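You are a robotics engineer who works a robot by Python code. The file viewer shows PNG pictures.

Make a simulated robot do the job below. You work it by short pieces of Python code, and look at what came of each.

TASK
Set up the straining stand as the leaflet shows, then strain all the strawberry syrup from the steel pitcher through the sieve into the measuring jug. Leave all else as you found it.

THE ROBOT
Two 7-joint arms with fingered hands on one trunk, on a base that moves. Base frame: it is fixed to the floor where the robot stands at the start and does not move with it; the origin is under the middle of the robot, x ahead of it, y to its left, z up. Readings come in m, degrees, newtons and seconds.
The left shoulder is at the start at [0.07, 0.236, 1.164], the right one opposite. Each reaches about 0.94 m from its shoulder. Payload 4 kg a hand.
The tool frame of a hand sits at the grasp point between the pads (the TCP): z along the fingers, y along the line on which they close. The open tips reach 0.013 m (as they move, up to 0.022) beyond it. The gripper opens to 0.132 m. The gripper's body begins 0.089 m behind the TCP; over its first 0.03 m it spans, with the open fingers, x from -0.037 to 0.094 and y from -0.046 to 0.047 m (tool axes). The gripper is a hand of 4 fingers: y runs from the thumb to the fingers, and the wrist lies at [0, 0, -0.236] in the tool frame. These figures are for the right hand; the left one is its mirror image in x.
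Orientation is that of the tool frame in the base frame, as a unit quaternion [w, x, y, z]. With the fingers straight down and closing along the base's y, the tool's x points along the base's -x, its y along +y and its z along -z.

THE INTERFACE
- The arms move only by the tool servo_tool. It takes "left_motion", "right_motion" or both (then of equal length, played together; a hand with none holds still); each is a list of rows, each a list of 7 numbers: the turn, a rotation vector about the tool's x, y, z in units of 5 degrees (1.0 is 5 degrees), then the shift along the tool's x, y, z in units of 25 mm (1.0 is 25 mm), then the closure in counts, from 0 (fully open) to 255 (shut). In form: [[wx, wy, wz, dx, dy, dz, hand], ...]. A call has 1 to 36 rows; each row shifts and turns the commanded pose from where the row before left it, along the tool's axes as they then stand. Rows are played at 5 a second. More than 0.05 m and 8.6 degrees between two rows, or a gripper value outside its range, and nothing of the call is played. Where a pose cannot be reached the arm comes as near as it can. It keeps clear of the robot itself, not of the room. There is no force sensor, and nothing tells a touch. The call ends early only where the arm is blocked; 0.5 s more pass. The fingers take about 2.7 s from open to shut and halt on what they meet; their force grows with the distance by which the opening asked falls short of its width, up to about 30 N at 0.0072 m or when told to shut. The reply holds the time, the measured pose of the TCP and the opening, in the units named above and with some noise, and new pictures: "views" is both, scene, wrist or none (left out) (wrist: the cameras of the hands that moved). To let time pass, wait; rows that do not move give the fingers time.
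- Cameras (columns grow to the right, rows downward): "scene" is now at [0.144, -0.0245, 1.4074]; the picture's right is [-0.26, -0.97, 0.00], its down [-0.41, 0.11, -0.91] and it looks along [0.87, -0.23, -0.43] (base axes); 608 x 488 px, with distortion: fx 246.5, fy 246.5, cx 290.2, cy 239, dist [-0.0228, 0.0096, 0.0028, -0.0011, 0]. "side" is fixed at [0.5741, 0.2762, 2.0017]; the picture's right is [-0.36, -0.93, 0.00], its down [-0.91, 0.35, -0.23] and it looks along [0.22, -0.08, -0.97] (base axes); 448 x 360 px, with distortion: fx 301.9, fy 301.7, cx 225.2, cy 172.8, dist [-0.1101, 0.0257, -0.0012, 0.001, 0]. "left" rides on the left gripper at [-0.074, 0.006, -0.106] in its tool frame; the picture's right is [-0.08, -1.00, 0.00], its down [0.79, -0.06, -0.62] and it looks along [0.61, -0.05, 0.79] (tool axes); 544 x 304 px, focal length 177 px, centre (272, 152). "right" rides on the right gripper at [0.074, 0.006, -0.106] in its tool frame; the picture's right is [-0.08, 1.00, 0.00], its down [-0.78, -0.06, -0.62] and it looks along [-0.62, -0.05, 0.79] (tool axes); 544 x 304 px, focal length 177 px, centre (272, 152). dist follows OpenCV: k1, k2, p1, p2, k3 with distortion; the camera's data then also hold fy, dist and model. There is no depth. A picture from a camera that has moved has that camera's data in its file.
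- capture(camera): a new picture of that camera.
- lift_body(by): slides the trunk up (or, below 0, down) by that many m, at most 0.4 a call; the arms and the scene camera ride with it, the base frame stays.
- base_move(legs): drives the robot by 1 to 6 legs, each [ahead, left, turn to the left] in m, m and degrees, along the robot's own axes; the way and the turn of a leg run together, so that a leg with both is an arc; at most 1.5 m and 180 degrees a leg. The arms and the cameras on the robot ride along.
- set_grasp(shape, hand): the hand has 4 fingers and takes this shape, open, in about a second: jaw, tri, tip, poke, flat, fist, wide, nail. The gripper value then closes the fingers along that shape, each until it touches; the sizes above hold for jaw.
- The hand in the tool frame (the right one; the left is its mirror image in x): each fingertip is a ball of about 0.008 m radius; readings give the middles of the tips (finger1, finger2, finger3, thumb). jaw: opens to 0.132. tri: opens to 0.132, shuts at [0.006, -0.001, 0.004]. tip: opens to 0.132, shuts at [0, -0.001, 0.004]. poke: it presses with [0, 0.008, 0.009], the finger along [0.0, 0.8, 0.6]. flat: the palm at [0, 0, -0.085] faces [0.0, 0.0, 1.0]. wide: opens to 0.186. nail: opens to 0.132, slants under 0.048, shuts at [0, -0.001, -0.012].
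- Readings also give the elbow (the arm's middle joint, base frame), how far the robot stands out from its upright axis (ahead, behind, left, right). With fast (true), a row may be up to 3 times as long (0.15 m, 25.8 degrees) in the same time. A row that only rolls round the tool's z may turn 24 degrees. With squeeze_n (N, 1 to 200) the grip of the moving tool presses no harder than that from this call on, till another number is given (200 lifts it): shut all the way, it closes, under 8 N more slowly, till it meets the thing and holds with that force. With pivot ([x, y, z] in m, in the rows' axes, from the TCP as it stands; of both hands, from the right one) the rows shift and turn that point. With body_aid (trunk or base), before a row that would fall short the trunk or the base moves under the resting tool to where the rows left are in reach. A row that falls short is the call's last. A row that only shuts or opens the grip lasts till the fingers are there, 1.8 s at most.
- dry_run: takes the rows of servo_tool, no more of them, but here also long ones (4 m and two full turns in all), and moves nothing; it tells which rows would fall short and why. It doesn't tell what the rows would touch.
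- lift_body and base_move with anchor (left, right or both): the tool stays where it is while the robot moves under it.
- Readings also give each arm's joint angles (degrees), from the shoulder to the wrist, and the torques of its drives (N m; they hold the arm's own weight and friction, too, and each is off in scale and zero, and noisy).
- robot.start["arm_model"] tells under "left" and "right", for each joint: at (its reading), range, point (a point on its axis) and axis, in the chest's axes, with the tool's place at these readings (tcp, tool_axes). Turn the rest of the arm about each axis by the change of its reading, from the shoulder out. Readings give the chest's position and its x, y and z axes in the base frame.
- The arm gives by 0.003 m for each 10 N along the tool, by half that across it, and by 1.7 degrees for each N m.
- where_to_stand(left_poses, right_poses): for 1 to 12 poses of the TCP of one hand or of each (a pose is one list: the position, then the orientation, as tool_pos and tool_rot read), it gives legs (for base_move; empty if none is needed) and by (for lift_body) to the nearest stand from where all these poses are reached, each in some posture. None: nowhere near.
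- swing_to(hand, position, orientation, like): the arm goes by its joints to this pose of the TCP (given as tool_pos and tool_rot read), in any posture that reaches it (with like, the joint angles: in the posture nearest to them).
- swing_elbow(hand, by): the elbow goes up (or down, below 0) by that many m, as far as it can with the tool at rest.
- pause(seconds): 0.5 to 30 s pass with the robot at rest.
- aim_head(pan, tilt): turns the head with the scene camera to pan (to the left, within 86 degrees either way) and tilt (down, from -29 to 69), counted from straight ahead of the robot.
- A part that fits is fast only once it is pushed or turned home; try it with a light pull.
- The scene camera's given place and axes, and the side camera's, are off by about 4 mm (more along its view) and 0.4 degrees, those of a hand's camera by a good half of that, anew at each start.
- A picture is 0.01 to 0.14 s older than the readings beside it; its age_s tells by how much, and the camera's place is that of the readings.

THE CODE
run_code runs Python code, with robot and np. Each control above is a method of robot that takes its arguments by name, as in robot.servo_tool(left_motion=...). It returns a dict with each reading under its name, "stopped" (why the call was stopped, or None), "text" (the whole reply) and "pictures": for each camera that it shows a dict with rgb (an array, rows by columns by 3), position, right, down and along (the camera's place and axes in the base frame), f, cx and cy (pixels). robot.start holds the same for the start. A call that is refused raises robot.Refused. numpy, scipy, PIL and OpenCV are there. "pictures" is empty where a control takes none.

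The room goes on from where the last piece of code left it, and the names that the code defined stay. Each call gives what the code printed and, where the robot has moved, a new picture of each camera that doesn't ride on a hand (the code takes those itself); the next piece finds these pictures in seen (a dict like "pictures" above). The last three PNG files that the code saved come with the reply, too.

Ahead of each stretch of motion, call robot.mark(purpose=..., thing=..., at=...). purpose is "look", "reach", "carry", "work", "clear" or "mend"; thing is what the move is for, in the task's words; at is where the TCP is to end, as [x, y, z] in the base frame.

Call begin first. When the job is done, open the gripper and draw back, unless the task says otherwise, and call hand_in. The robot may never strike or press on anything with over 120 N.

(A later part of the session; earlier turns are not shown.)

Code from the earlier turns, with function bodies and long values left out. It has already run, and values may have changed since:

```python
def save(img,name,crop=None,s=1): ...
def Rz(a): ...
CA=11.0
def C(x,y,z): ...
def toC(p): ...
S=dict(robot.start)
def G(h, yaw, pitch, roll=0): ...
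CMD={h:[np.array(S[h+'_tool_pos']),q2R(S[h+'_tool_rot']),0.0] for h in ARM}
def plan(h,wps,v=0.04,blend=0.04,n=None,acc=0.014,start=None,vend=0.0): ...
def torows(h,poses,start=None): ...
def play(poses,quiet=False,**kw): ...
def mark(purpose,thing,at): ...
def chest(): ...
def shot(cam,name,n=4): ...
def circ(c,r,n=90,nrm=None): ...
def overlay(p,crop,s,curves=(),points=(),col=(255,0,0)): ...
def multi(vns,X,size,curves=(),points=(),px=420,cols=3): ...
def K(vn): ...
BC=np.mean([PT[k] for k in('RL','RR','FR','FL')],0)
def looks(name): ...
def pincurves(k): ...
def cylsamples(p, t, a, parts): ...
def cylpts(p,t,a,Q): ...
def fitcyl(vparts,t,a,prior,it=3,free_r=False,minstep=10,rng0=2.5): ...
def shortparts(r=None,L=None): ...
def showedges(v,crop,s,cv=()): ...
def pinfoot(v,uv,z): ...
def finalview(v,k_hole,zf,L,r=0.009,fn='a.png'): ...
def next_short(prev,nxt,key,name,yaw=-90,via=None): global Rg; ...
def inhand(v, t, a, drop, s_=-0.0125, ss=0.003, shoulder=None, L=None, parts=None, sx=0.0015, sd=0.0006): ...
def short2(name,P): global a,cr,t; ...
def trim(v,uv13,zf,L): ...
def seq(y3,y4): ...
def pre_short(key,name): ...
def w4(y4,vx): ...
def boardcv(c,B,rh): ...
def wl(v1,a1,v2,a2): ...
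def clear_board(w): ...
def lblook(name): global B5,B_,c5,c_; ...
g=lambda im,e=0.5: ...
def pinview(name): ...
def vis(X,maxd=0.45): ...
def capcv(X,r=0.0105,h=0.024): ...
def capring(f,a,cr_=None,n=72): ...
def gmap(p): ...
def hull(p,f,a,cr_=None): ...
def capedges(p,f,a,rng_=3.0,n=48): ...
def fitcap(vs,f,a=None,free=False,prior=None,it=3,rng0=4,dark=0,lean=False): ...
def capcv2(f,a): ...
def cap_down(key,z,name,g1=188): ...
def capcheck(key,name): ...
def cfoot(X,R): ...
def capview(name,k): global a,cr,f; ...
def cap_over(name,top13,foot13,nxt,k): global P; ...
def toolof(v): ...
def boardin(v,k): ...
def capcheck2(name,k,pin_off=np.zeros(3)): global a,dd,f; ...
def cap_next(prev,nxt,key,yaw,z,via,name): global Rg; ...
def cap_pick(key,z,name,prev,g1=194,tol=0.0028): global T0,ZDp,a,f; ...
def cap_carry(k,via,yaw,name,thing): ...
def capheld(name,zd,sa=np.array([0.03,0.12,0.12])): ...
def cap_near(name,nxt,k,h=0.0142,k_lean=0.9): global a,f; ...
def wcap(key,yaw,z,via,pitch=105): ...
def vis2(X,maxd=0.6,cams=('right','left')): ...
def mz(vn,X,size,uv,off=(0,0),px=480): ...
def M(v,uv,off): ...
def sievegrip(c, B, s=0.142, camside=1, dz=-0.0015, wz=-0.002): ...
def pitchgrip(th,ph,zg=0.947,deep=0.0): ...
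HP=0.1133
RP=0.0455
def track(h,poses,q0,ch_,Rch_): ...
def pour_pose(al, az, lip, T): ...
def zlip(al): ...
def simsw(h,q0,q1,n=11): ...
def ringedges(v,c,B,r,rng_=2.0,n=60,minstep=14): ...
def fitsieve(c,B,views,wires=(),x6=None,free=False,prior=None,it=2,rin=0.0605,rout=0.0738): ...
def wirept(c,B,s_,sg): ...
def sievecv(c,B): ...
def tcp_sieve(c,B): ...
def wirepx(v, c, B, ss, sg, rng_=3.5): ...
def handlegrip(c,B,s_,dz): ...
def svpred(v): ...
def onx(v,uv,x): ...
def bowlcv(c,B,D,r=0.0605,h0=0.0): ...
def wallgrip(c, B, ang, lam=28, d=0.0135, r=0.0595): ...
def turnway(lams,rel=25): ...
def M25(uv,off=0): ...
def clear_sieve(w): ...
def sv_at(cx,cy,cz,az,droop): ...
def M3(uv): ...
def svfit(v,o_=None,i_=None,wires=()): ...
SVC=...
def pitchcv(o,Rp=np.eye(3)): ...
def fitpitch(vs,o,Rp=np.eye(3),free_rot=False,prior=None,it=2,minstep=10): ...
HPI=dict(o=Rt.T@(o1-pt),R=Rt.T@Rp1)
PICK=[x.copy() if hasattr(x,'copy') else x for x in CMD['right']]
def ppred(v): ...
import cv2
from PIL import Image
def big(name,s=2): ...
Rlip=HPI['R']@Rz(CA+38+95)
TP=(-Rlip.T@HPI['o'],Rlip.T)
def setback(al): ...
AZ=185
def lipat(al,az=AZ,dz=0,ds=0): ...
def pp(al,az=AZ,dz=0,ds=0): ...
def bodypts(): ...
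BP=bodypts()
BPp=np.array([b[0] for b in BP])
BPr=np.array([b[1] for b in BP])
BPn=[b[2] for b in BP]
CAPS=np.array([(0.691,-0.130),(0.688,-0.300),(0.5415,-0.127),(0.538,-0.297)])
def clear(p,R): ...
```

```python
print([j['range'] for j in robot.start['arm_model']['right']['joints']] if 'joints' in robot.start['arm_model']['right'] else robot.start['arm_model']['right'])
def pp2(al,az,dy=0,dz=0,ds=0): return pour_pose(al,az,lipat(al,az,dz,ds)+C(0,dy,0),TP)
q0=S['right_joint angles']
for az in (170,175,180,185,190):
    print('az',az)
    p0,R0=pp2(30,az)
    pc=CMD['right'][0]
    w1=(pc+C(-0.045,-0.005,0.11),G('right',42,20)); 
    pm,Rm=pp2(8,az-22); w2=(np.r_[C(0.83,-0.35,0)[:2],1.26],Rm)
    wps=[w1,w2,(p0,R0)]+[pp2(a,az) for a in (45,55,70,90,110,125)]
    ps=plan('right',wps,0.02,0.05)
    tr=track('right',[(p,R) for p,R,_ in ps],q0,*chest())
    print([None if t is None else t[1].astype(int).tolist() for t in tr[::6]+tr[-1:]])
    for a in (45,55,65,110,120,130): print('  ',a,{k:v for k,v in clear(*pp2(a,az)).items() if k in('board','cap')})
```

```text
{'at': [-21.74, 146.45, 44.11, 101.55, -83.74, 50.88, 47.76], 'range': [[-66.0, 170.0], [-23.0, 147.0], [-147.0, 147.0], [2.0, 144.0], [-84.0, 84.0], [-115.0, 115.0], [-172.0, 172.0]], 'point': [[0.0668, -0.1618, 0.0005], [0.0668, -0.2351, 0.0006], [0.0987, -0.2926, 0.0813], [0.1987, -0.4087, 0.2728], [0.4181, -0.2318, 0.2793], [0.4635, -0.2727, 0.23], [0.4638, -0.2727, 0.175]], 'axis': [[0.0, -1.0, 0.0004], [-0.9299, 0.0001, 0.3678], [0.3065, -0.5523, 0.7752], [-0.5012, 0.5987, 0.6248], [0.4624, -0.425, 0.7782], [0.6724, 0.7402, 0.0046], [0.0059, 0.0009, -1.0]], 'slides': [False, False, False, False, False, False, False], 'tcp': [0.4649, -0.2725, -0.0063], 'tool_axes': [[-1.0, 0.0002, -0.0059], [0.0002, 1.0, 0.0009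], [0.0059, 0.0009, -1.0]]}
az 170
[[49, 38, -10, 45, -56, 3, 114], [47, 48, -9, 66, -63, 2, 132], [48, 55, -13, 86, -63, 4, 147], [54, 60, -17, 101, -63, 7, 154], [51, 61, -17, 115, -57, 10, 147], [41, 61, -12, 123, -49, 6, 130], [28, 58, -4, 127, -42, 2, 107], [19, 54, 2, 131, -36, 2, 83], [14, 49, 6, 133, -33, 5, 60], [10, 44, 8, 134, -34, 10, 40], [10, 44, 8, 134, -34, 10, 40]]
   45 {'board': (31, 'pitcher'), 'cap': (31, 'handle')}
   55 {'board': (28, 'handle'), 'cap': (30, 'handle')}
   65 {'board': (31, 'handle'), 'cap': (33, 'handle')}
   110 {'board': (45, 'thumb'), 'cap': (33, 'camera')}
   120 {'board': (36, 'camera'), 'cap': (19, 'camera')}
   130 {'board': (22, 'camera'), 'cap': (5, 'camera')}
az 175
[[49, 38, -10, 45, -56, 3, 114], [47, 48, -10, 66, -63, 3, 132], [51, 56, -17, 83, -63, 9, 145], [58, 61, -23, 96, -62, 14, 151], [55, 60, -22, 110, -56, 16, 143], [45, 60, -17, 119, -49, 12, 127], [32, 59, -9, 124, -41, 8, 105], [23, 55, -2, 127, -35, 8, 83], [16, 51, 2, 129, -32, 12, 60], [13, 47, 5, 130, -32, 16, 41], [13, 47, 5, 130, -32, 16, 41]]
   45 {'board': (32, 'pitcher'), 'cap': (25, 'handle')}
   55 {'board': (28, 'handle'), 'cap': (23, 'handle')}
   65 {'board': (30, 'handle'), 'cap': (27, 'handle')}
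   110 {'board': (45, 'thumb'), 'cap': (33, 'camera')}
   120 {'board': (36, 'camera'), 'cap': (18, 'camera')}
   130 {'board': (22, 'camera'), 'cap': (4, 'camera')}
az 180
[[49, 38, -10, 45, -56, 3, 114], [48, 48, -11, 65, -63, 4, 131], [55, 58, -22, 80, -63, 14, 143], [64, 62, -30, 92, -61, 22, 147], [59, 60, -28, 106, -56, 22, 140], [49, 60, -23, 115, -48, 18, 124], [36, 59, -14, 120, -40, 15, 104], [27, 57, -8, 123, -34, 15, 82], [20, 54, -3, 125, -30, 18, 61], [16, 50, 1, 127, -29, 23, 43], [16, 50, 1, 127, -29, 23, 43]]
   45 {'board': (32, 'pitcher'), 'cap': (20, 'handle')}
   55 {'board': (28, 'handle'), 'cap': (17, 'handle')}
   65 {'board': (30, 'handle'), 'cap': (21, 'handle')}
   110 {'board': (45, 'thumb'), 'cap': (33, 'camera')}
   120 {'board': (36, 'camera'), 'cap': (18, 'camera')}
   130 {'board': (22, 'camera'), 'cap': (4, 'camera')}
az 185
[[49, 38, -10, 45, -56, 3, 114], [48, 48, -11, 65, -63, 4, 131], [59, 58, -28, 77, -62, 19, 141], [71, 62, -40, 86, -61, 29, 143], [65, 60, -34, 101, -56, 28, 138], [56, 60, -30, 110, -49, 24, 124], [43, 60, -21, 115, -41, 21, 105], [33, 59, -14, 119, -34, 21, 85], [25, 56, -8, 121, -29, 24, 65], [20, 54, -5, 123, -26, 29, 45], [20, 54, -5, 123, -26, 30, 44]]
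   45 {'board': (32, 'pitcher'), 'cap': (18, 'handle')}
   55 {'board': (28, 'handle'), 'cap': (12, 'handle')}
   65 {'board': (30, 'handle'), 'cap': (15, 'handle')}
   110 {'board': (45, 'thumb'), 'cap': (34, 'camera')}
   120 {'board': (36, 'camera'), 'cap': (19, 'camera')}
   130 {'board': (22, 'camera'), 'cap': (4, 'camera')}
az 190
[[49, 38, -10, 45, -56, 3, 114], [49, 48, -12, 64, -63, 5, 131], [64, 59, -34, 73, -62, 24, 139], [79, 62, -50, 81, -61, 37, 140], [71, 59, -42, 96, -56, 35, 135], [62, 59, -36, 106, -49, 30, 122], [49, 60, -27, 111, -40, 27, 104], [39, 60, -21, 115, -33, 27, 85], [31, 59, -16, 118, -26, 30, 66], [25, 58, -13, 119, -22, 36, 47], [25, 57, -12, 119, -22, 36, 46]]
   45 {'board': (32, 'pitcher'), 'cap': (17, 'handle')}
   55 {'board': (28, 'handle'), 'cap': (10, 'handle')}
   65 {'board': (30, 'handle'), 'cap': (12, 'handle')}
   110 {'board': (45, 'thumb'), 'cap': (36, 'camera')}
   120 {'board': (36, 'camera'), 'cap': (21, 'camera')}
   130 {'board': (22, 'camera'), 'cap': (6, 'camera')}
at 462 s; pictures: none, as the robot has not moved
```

```python
AZ=175
def zlip(al): return np.interp(al,[0,30,45,55,70,90,105,115,130],[1.315,1.292,1.265,1.249,1.234,1.222,1.217,1.222,1.238])
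def pp(al,dz=0,ds=0,dy=0): return pour_pose(al,AZ,lipat(al,AZ,dz,ds)+C(0,dy,0),TP)
for a in (30,40,45,50,55,60,70,80,90,100,110,120,130): print(a,{k:v for k,v in clear(*pp(a)).items() if k in('board','cap')})
pc=CMD['right'][0]
w1=(pc+C(-0.045,0.0,0.11),G('right',42,20))
pm,Rm=pp2(6,AZ-18); w2=(np.r_[C(0.82,-0.33,0)[:2],1.265],Rm)
CARRY=[w1,w2,pp(32)]
ps=plan('right',CARRY,0.028,0.08,acc=0.005)
for p,R,_ in ps[::2]+ps[-1:]: print(toC(p),round(np.degrees(np.arccos((R@HPI['R'])[2,2])),1),clear(p,R))
r=robot.dry_run(right_motion=torows('right',ps)); print(len(ps),r['text'][:200])
r=robot.dry_run(right_motion=torows('right',plan('right',CARRY+[pp(a) for a in (45,55,70,90,110,130)],0.04,0.05,n=36))); print(r['text'][:200])
```

```text
30 {'board': (35, 'pitcher'), 'cap': (35, 'handle')}
40 {'board': (30, 'pitcher'), 'cap': (26, 'handle')}
45 {'board': (29, 'pitcher'), 'cap': (23, 'handle')}
50 {'board': (28, 'handle'), 'cap': (22, 'handle')}
55 {'board': (25, 'handle'), 'cap': (22, 'handle')}
60 {'board': (26, 'handle'), 'cap': (23, 'handle')}
70 {'board': (28, 'handle'), 'cap': (25, 'handle')}
80 {'board': (29, 'thumb'), 'cap': (29, 'handle')}
90 {'board': (28, 'thumb'), 'cap': (30, 'thumb')}
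100 {'board': (31, 'thumb'), 'cap': (32, 'thumb')}
110 {'board': (39, 'thumb'), 'cap': (28, 'camera')}
120 {'board': (40, 'camera'), 'cap': (22, 'camera')}
130 {'board': (38, 'camera'), 'cap': (20, 'camera')}
[ 0.9805 -0.4465  0.9894] 0.7 {'board': (209, 'thumb'), 'cap': (227, 'thumb'), 'wall': (32, 'finger'), 'shelf': 354}
[ 0.9716 -0.4465  1.011 ] 0.7 {'board': (201, 'thumb'), 'cap': (220, 'thumb'), 'wall': (41, 'finger'), 'shelf': 333}
[ 0.9554 -0.4462  1.0506] 0.7 {'board': (188, 'thumb'), 'cap': (207, 'thumb'), 'wall': (56, 'finger'), 'shelf': 293}
[ 0.9325 -0.4374  1.0977] 0.4 {'board': (165, 'thumb'), 'cap': (185, 'thumb'), 'wall': (78, 'finger'), 'shelf': 246}
[ 0.9065 -0.416   1.1397] 1.2 {'board': (134, 'thumb'), 'cap': (153, 'thumb'), 'wall': (103, 'finger'), 'shelf': 204}
[ 0.8792 -0.3889  1.1793] 2.7 {'board': (104, 'thumb'), 'cap': (119, 'thumb'), 'wall': (129, 'finger'), 'shelf': 167}
[ 0.8518 -0.3616  1.2183] 4.3 {'board': (90, 'thumb'), 'cap': (96, 'thumb'), 'wall': (155, 'finger'), 'shelf': 134}
[ 0.8233 -0.3328  1.2474] 7.5 {'board': (81, 'pitcher'), 'cap': (81, 'thumb'), 'wall': (184, 'finger'), 'shelf': 120}
[ 0.7931 -0.3018  1.2633] 13.0 {'board': (63, 'pitcher'), 'cap': (67, 'pitcher'), 'wall': (213, 'finger'), 'shelf': 131}
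[ 0.7642 -0.2716  1.2668] 19.8 {'board': (48, 'pitcher'), 'cap': (50, 'pitcher'), 'wall': (239, 'finger'), 'shelf': 158}
[ 0.7417 -0.248   1.2675] 25.4 {'board': (38, 'pitcher'), 'cap': (45, 'pitcher'), 'wall': (258, 'pitcher'), 'shelf': 171}
[ 0.7259 -0.2315  1.268 ] 29.3 {'board': (34, 'pitcher'), 'cap': (40, 'handle'), 'wall': (271, 'pitcher'), 'shelf': 177}
[ 0.7169 -0.2221  1.2683] 31.5 {'board': (33, 'pitcher'), 'cap': (34, 'handle'), 'wall': (278, 'pitcher'), 'shelf': 182}
[ 0.7149 -0.22    1.2684] 32.0 {'board': (33, 'pitcher'), 'cap': (33, 'handle'), 'wall': (280, 'pitcher'), 'shelf': 183}
26 every row is in reach
right fingertips at the last pose, as now bent (base frame): [[0.772, -0.067, 1.309], [0.785, -0.074, 1.291], [0.796, -0.081, 1.272], [0.706, -0.075, 1.241]]
every row is in reach
right fingertips at the last pose, as now bent (base frame): [[0.618, -0.084, 1.326], [0.634, -0.09, 1.341], [0.653, -0.096, 1.354], [0.694, -0.076, 1.27]]
at 462 s; pictures: scene, side
```

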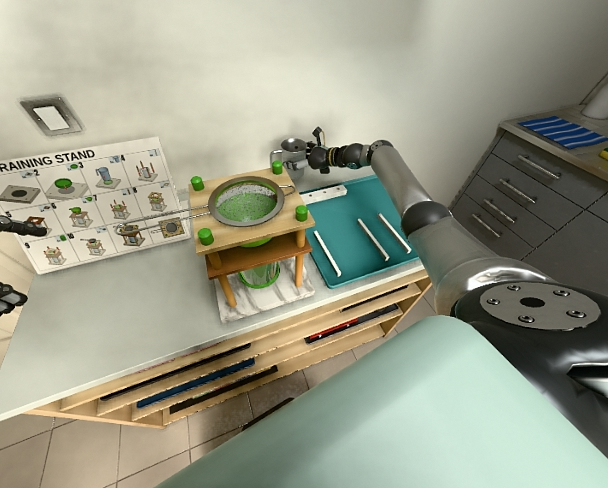

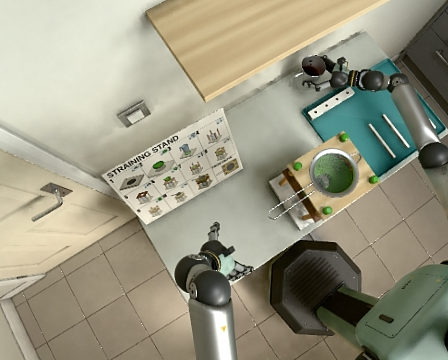

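```python
mark('carry','steel pitcher',CARRY[-1][0])
play({'right':ps})
looks('pr0'); shot('left','l1',4)
o,Rp=ppred('pr0'); print(toC(o),np.degrees(np.arccos(Rp[2,2])))
cv_=pitchcv(o,Rp)+sievecv(SVC,BC)[:2]
save(big('pr0'),'a.png')
save(multi(['t2','t1','l1'],SVC+C(0.05,0,0.06),0.17,cv_,px=520),'b.png')
save(multi(['t2','t1','l1'],SVC+C(0.05,0,0.06),0.17,px=520),'c.png')
```

```text
right C pos [ 0.7159 -0.2198  1.2653] err mm [ 1.   0.1 -3.1] rot err [ 0.2  0.3 -0. ] open 0.0741 q [49.3, 52.4, -11.6, 113.5, -64.5, 12.5, 136.4] t 468.4
[ 0.7483 -0.2233  1.2154] 31.84439468466656
Traceback (most recent call last):
  File "code210", line 5, in <module>
    cv_=pitchcv(o,Rp)+sievecv(SVC,BC)[:2]
                      ~~~~~~~^^^^^^^^
  File "code179", line 4, in sievecv
    def sievecv(c,B): return [circ(c,SVP[4],48,B),circ(c,SVP[5],36,B)]+[np.array([wirept(c,B,s_,sg) for s_ in np.linspace(0.075,0.222,22)]) for sg in(1,-1)]
                              ~~~~^^^^^^^^^^^^^^^
  File "code19", line 9, in circ
    return np.asarray(c)+P
           ~~~~~~~~~~~~~^~
ValueError: operands could not be broadcast together with shapes (3,) (48,)
at 469 s; pictures: scene, side
```

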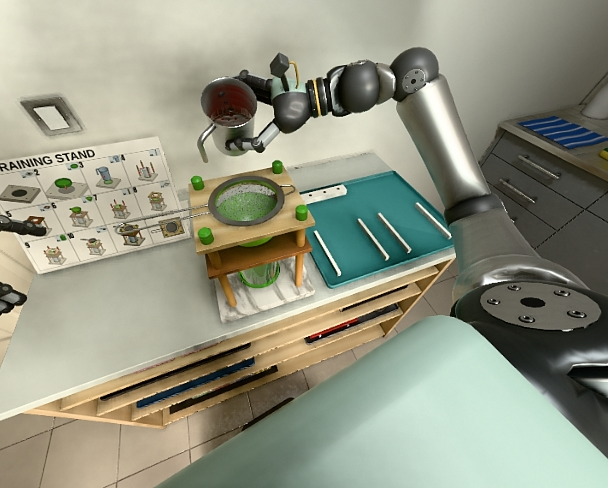

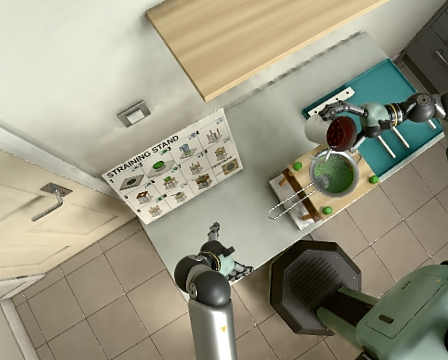

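```python
cv_=pitchcv(o,Rp)+[circ(SVC,0.06,48),circ(SVC,0.0735,48)]
lip=o+Rp@Rz(CA+133)@[RP,0,HP]; print(toC(lip),toC(lipat(32,AZ)))
save(big('pr0'),'a.png')
save(multi(['t2','t1','l1'],SVC+C(0.05,0,0.06),0.17,cv_,[lip],px=520),'b.png')
save(multi(['t2','t1','l1'],SVC+C(0.05,0,0.06),0.17,px=520),'c.png')
```

```text
[ 0.6502 -0.2149  1.2877] [ 0.6499 -0.2158  1.2884]
at 469 s; pictures: a.png, b.png, c.png
```

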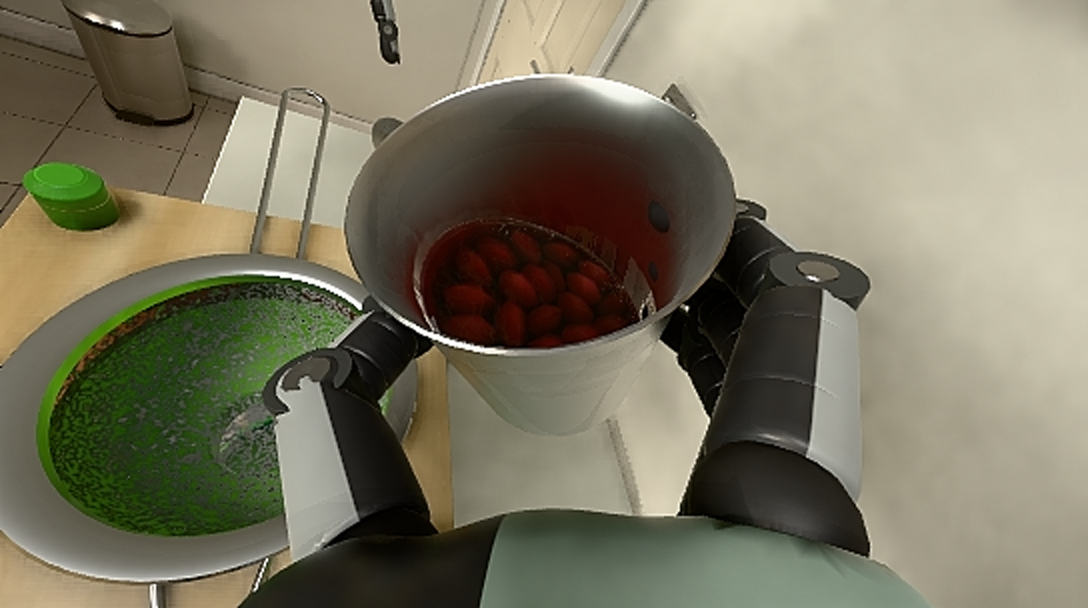

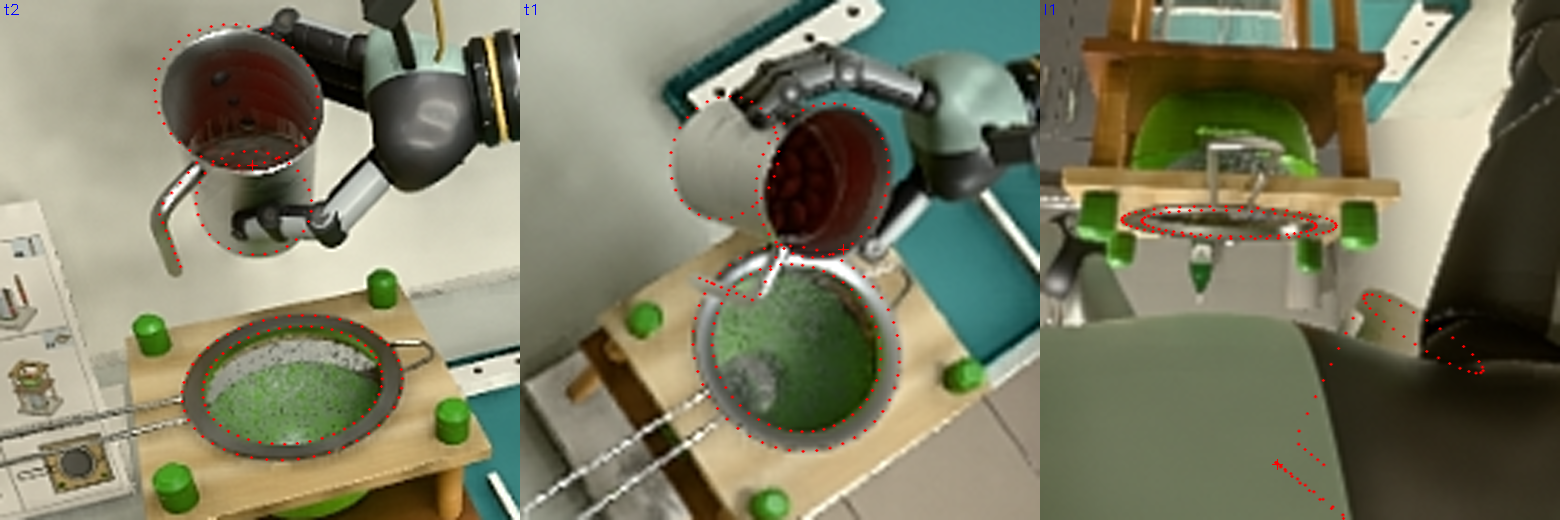

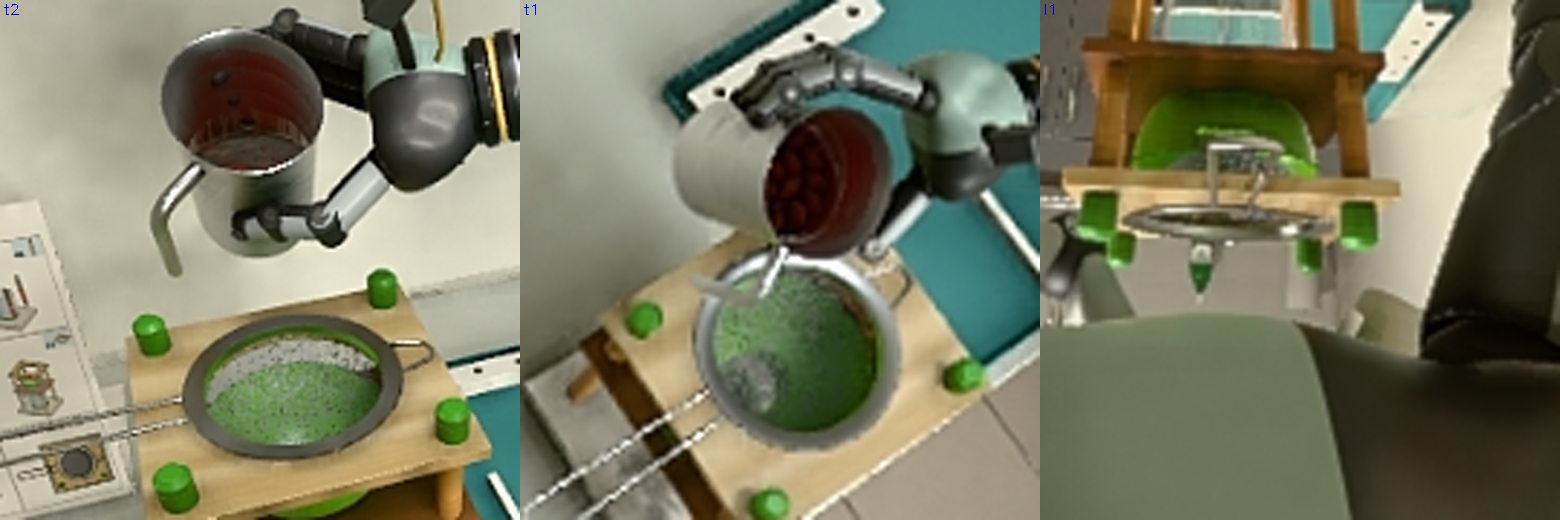

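```python
def surf(o,Rp,h,r=0.0405):
    # level surface through the axis point at height h
    c=o+Rp[:,2]*h; P=[]
    for an in np.linspace(0,2*np.pi,60,endpoint=False):
        q=c+Rp@[r*np.cos(an),r*np.sin(an),0]; P.append(q-Rp[:,2]*(q[2]-c[2])/Rp[2,2])
    return np.array(P)
p=K('pr0'); T=[]
for h in (0.03,0.04,0.05):
    T.append(overlay(dict(p,rgb=g(p['rgb'],0.6)),(170,30,375,185),2.6,[surf(o,Rp,h)],col=(0,255,0)))
save(np.hstack(T),'a.png')
pt,Rt=toolof('pr0')
def sph(v,names=('thumb','camera')):
    out=[]; cp=K(v)['position']
    for X,r,n in BP:
        if n in names:
            c=pt+Rt@X; a=c-cp; a/=np.linalg.norm(a); e1=np.cross(a,[0,0.3,1]); e1/=np.linalg.norm(e1); e2=np.cross(a,e1)
            out.append(np.array([c+r*(np.cos(t)*e1+np.sin(t)*e2) for t in np.linspace(0,6.28,24)]))
    return out
save(np.hstack([multi([v],pt+Rt@[0.02,0,-0.05],0.15,sph(v),px=700) for v in('t2','t1')]),'b.png')
```

```text
at 469 s; pictures: a.png, b.png
```

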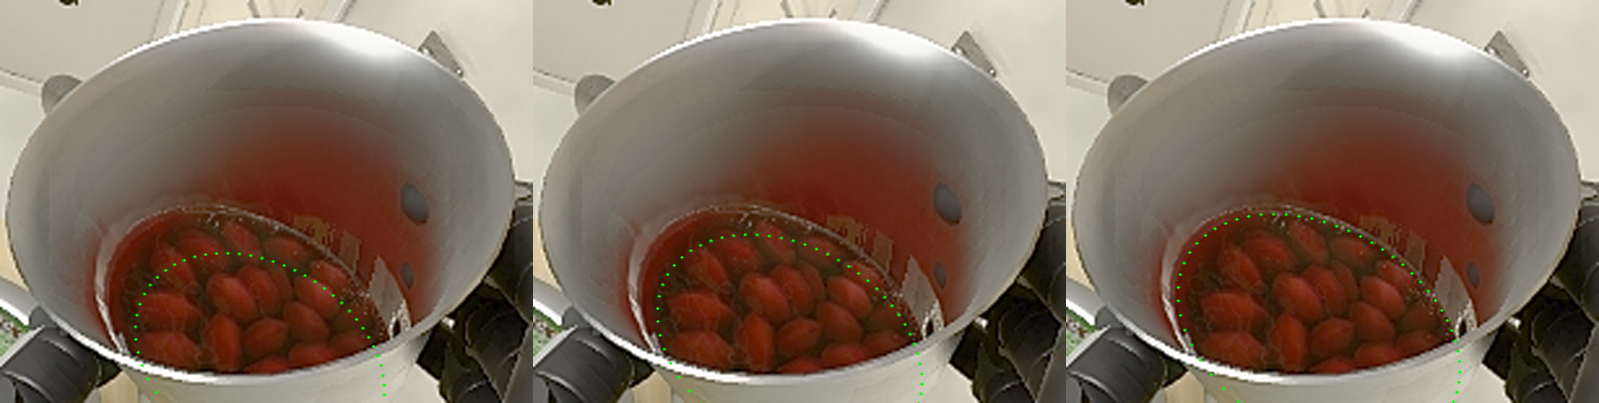

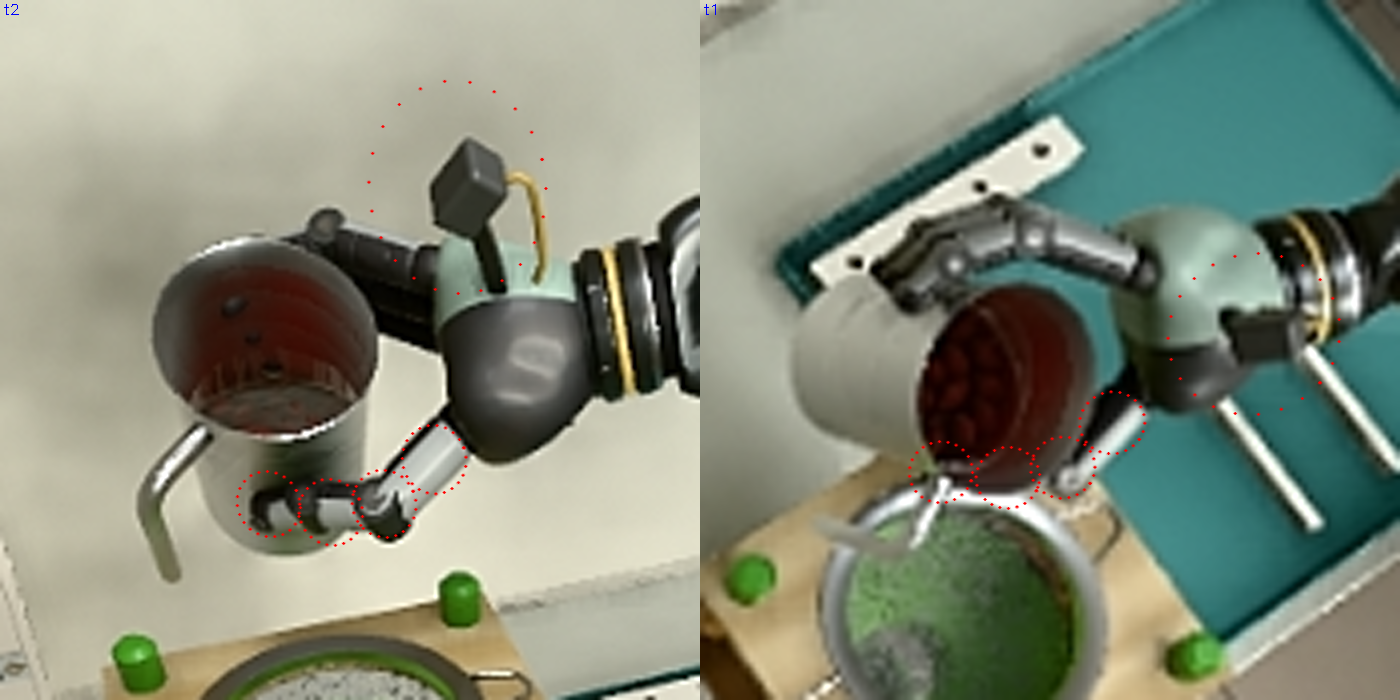

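```python
i=BPn.index('camera'); BPp[i]=[0.076,0.006,-0.108]; BPr[i]=0.022
from scipy.interpolate import PchipInterpolator as PCH
zlip=PCH([0,32,45,55,70,80,90,100,110,120,135],[1.315,1.2884,1.26,1.244,1.226,1.217,1.211,1.207,1.205,1.207,1.218])
setback=PCH([0,32,50,70,90,135],[0.05,0.032,0.022,0.021,0.022,0.022])
ok=True
for a in (32,40,45,50,55,60,70,80,90,100,110,120,130): 
    c_=clear(*pp(a)); print(a,{k:v for k,v in c_.items() if k in('board','cap')}); ok&=min(c_['board'][0],c_['cap'][0])>=13
AL=32.0
def tilt(als,views='both'):
    global AL
    ps=[(*pp(a),255) for a in als]; r=play({'right':ps},views=views); AL=als[-1]; return r
rate=np.r_[0.5,1,1.5,np.full(6,1.8),1.6,1.3,1.0,0.8,0.6,0.5,np.full(21,0.38)]
als=32+np.cumsum(rate); print(len(als),als[[10,15,-1]])
def pourlook(tag,r=None):
    shot('right','p'+tag,1); shot('scene','s'+tag,1); shot('left','l'+tag,2); shot('side','d'+tag,1)
    save(g(big('p'+tag),0.8),'a.png')
    save(np.hstack([multi(['s'+tag],SVC+C(0.0,0,0.0),0.16,px=600),multi(['d'+tag],SVC+C(0.02,0,0.03),0.13,px=600)]),'b.png')
    save(np.hstack([multi(['l'+tag],SVC+C(0,0,-0.12),0.17,px=600)[::-1,::-1],multi(['s'+tag],np.r_[SVC[:2],0.95],0.11,px=600)]),'c.png')
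if ok:
    mark('work','strawberry syrup',pp(115)[0]); r=tilt(als); pourlook('1')
```

```text
32 {'board': (33, 'pitcher'), 'cap': (33, 'handle')}
40 {'board': (27, 'pitcher'), 'cap': (24, 'handle')}
45 {'board': (24, 'pitcher'), 'cap': (20, 'handle')}
50 {'board': (22, 'handle'), 'cap': (19, 'handle')}
55 {'board': (20, 'handle'), 'cap': (19, 'handle')}
60 {'board': (19, 'handle'), 'cap': (20, 'handle')}
70 {'board': (21, 'handle'), 'cap': (21, 'handle')}
80 {'board': (18, 'thumb'), 'cap': (22, 'handle')}
90 {'board': (17, 'thumb'), 'cap': (20, 'thumb')}
100 {'board': (20, 'thumb'), 'cap': (20, 'thumb')}
110 {'board': (25, 'thumb'), 'cap': (22, 'thumb')}
120 {'board': (30, 'palm'), 'cap': (19, 'camera')}
130 {'board': (27, 'camera'), 'cap': (13, 'camera')}
36 [48.7  51.98 59.58]
right C pos [ 0.708  -0.2183  1.248 ] err mm [ 1.9  0.9 -2.3] rot err [-0.2  0.4  0. ] open 0.0736 q [32.7, 54.1, -5.3, 121.7, -49.8, 7.8, 109.0] t 476.8
at 477 s; pictures: scene, side, a.png, b.png, c.png
```

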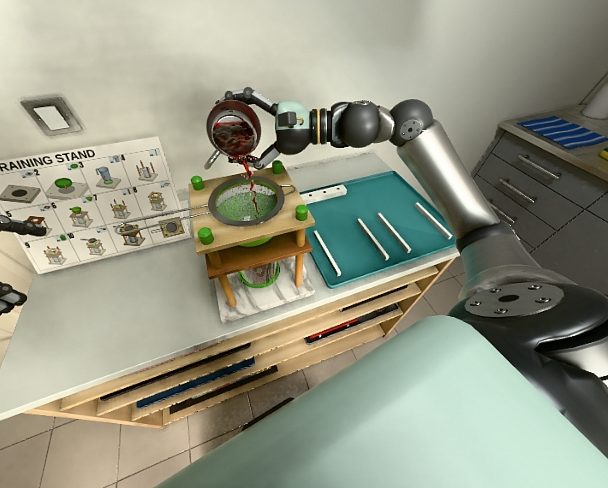

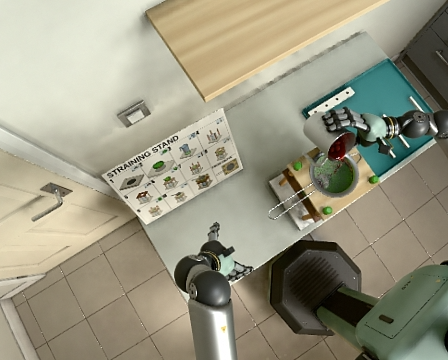

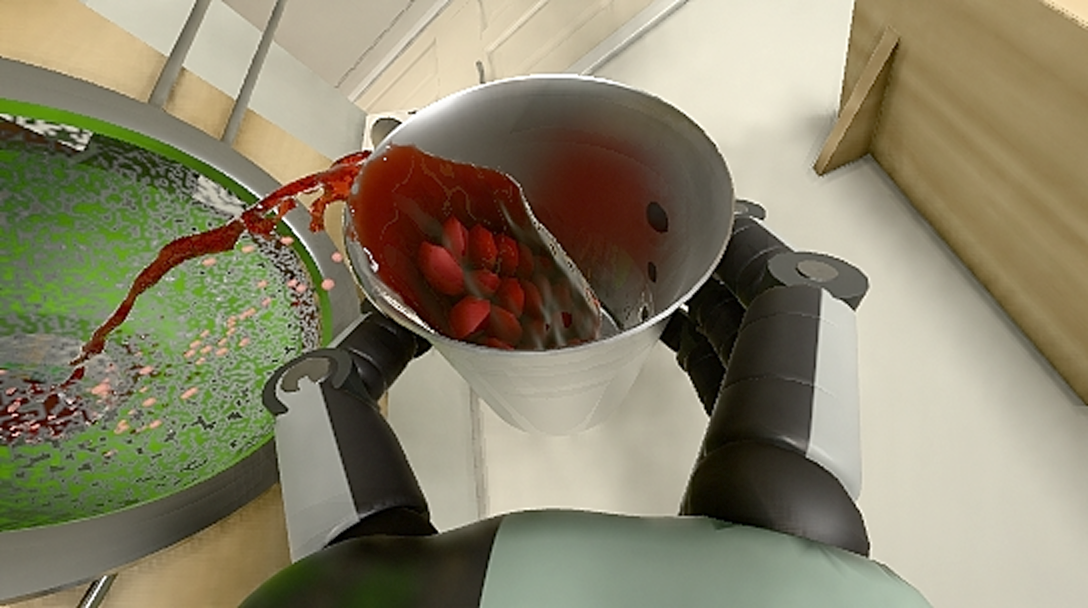

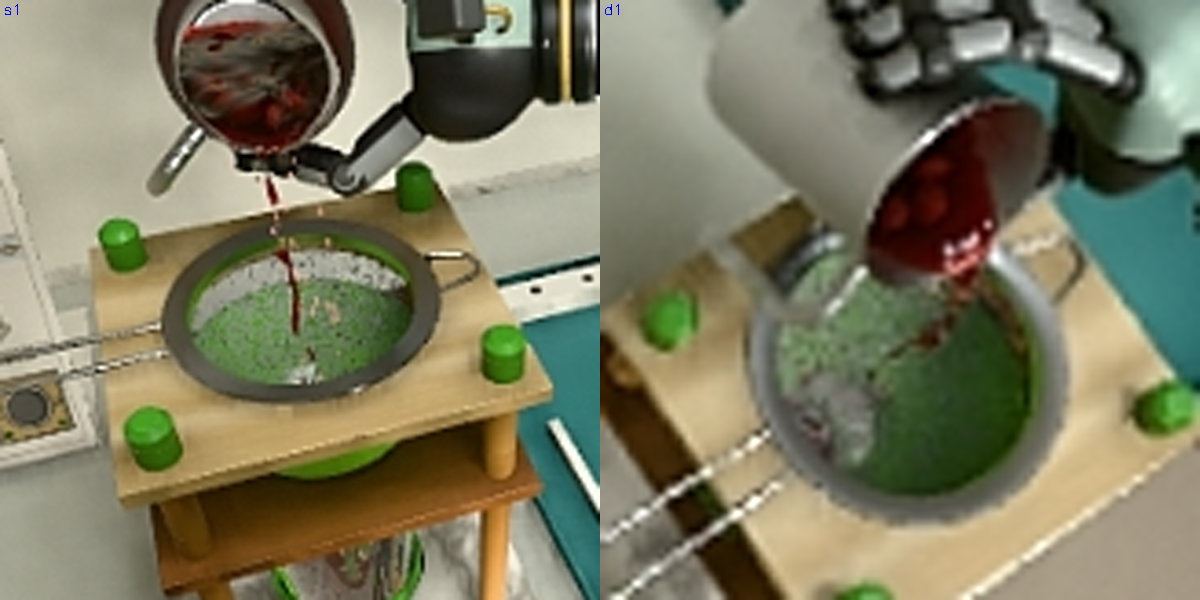

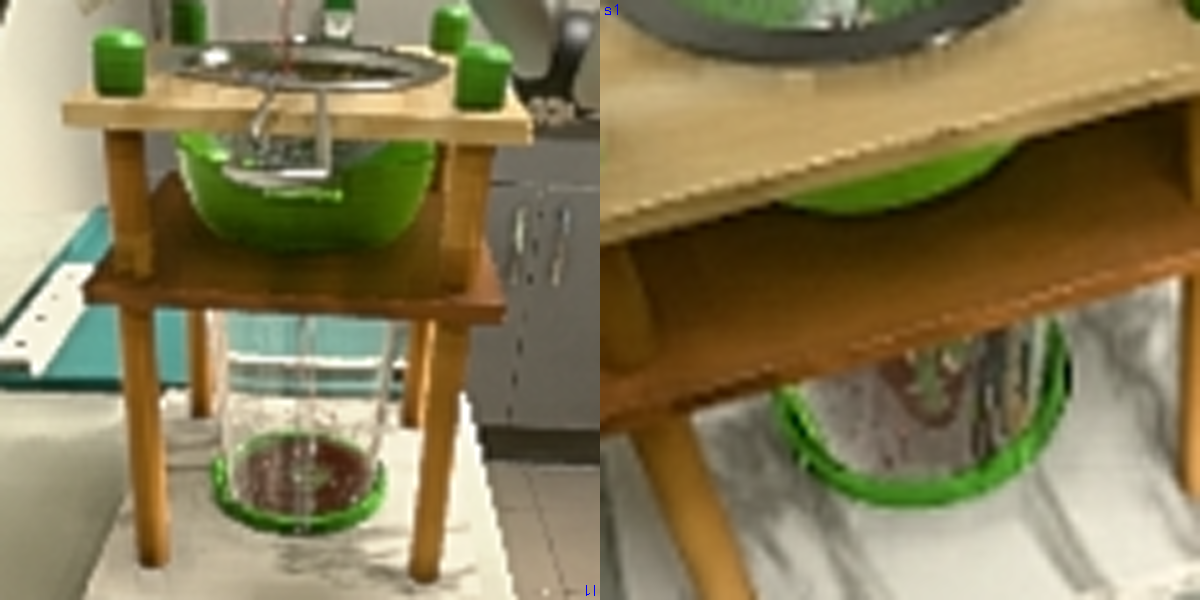

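```python
setback=PCH([0,32,50,59.58,63,75,90,100,135],[0.05,0.032,0.022,float(setback(59.58)),0.013,0.013,0.018,0.021,0.022])
for a in (62,65,70,75,80,90,100): c_=clear(*pp(a)); print(a,{k:v for k,v in c_.items() if k in('board','cap')})
r=tilt(AL+np.cumsum(np.r_[0.4,np.full(35,0.55)])); print(AL); pourlook('2')
```

```text
62 {'board': (19, 'handle'), 'cap': (18, 'handle')}
65 {'board': (19, 'handle'), 'cap': (18, 'handle')}
70 {'board': (20, 'handle'), 'cap': (19, 'handle')}
75 {'board': (19, 'thumb'), 'cap': (19, 'handle')}
80 {'board': (18, 'thumb'), 'cap': (21, 'handle')}
90 {'board': (17, 'thumb'), 'cap': (22, 'thumb')}
100 {'board': (20, 'thumb'), 'cap': (20, 'thumb')}
right C pos [ 0.6915 -0.2191  1.2518] err mm [ 1.1 -1.2  0. ] rot err [0.1 0.2 0.1] open 0.0739 q [22.3, 53.4, -0.6, 126.0, -40.6, 7.8, 88.2] t 487.3
79.22999999999999
at 488 s; pictures: scene, side, a.png, b.png, c.png
```

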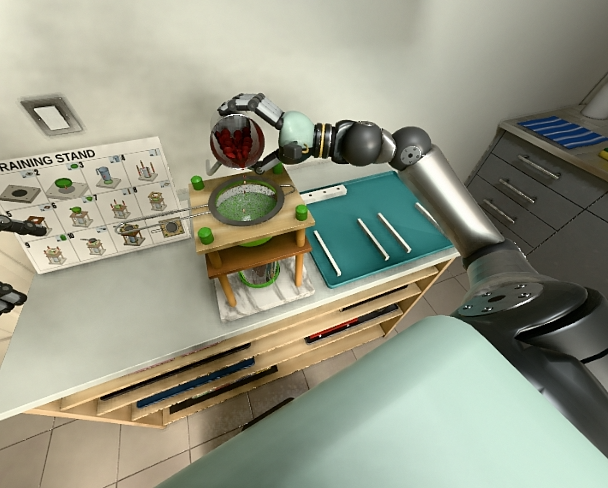

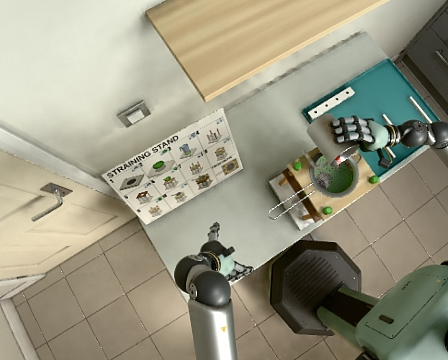

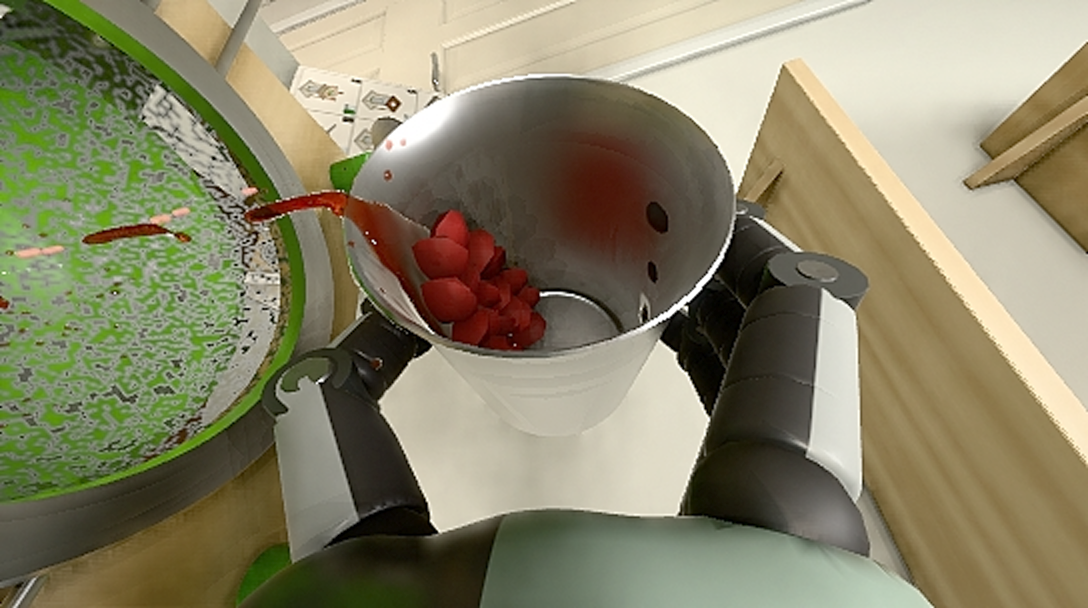

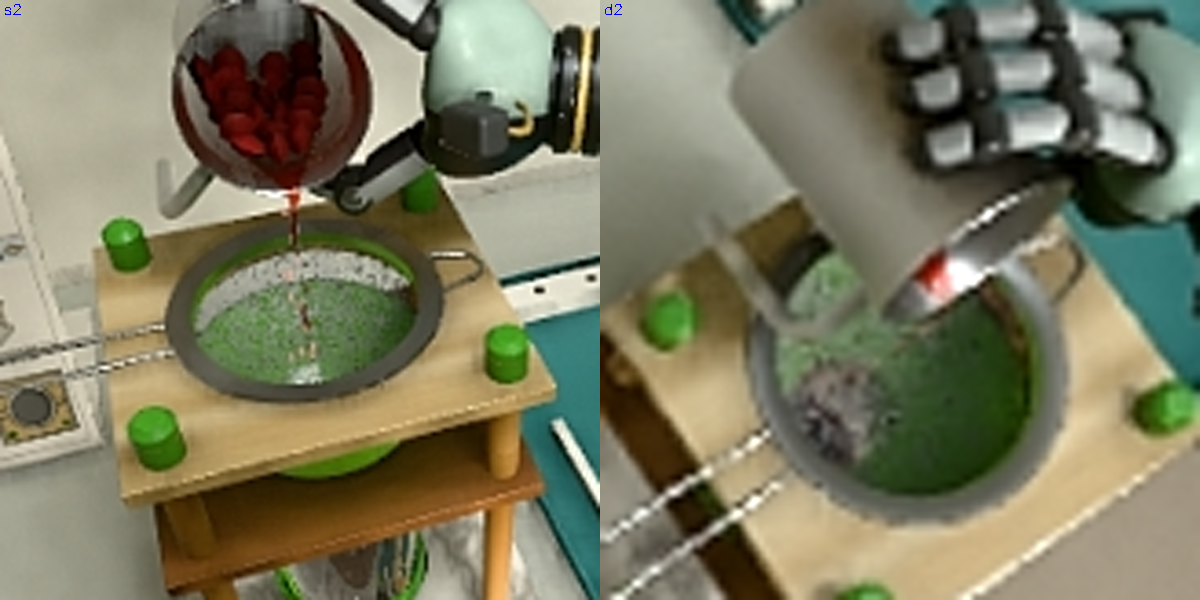

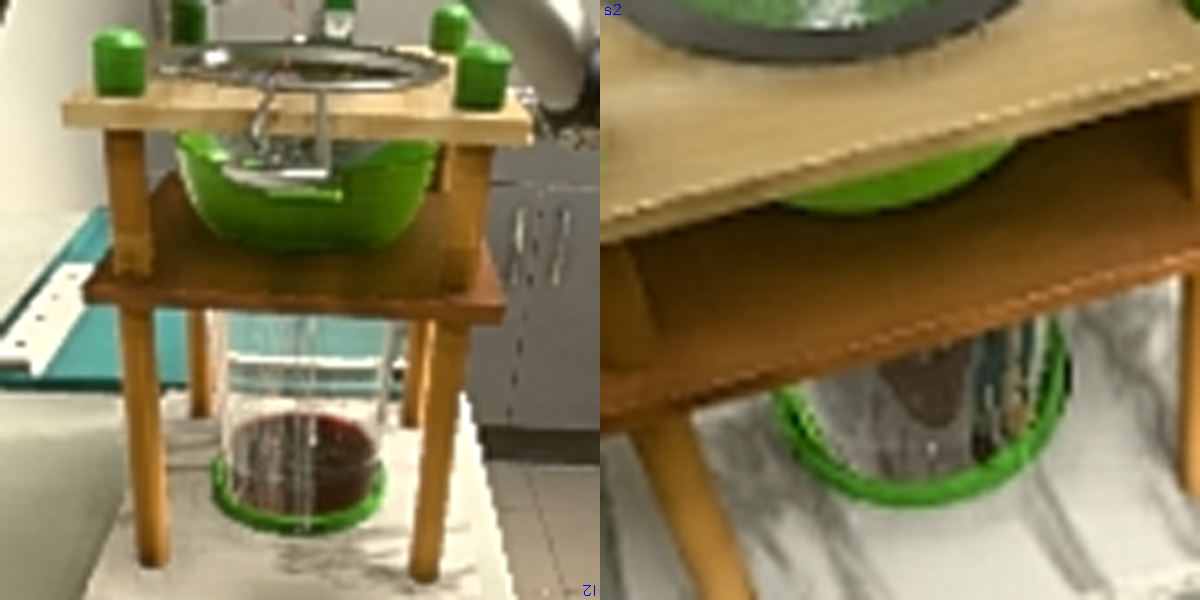

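```python
r=tilt(AL+np.cumsum(np.r_[0.4,np.full(35,0.6)])); print(AL); pourlook('3')
```

```text
right C pos [ 0.6829 -0.2176  1.2605] err mm [ 1.7 -0.6  0.3] rot err [ 0.1 -0.   0. ] open 0.0738 q [16.8, 51.3, 0.3, 126.4, -32.9, 11.7, 64.4] t 498.0
100.63
at 498 s; pictures: scene, side, a.png, b.png, c.png
```

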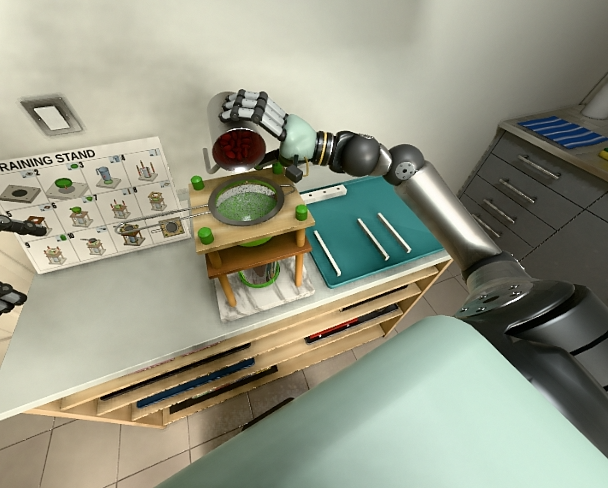

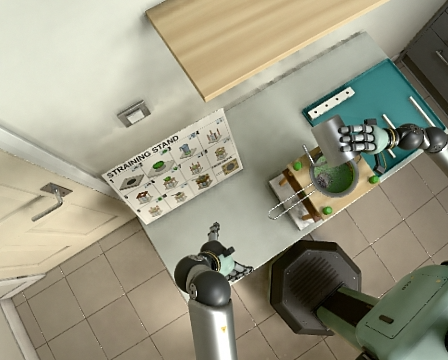

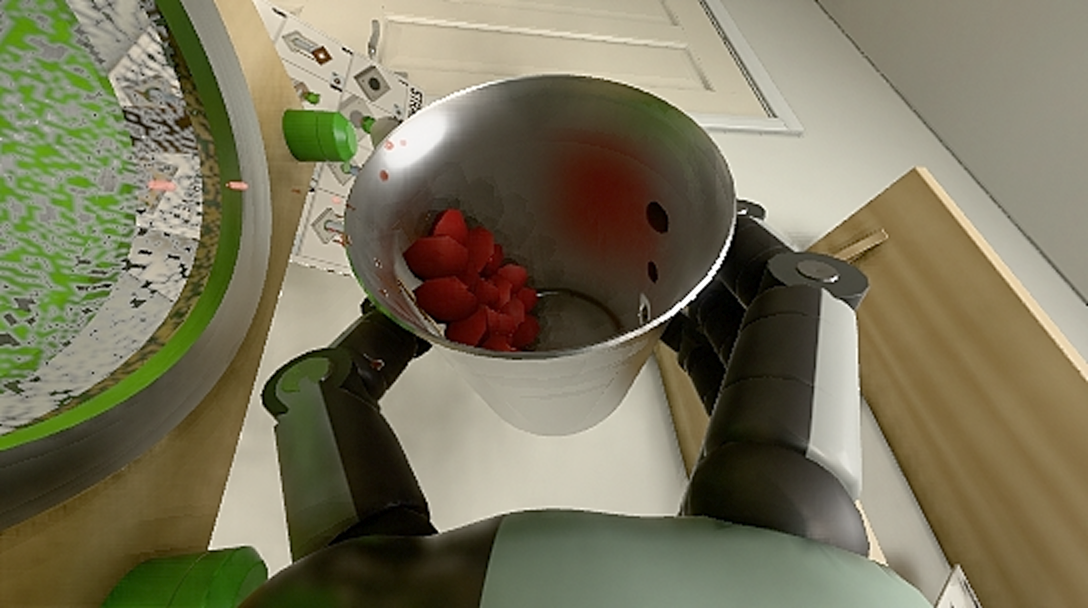

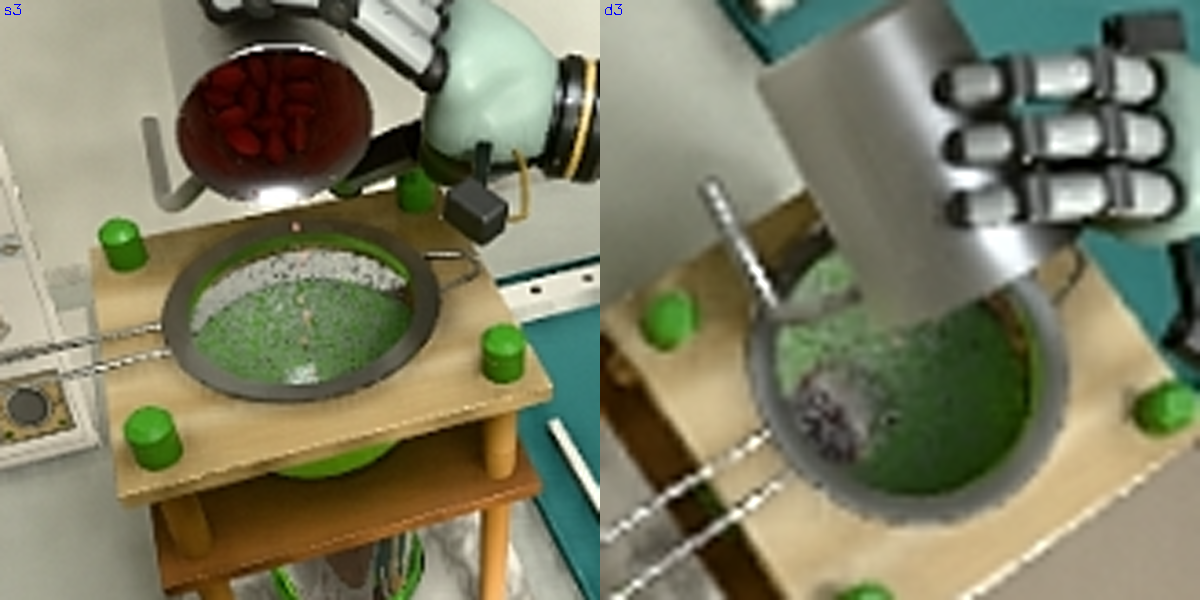

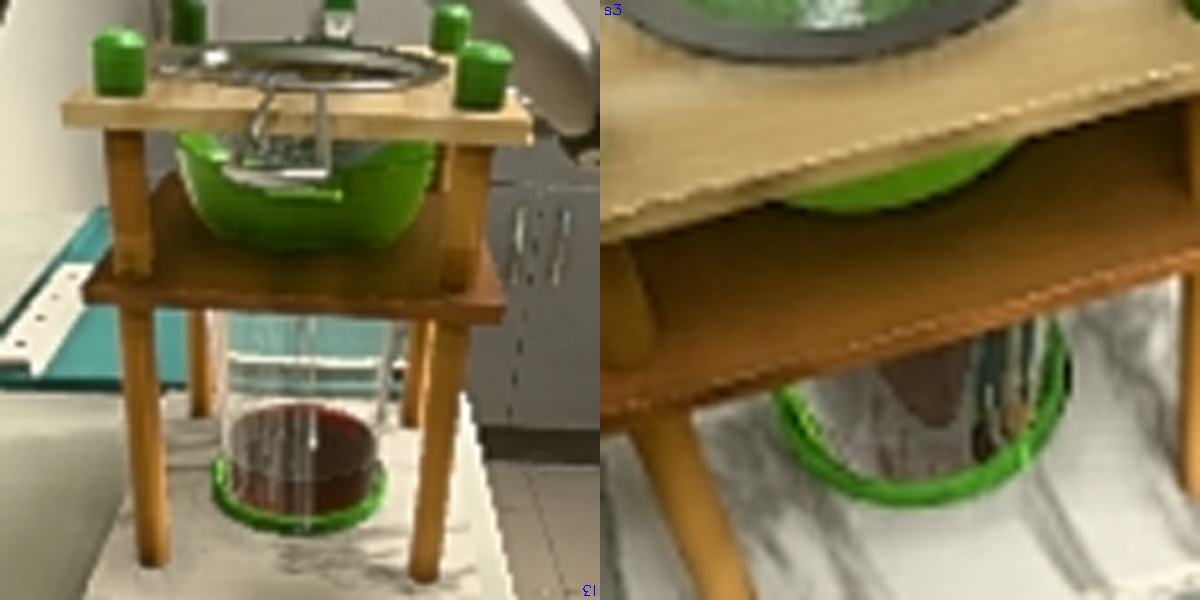

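```python
r=tilt(AL+np.cumsum(np.r_[0.4,np.full(35,0.6)])); print(AL); pourlook('4')
```

```text
right C pos [ 0.6609 -0.2158  1.2726] err mm [ 1.1 -0.6 -0.3] rot err [ 0.1  0.5 -0.3] open 0.0735 q [13.0, 50.3, 1.0, 127.4, -27.3, 17.2, 43.2] t 508.6
122.03
at 509 s; pictures: scene, side, a.png, b.png, c.png
```

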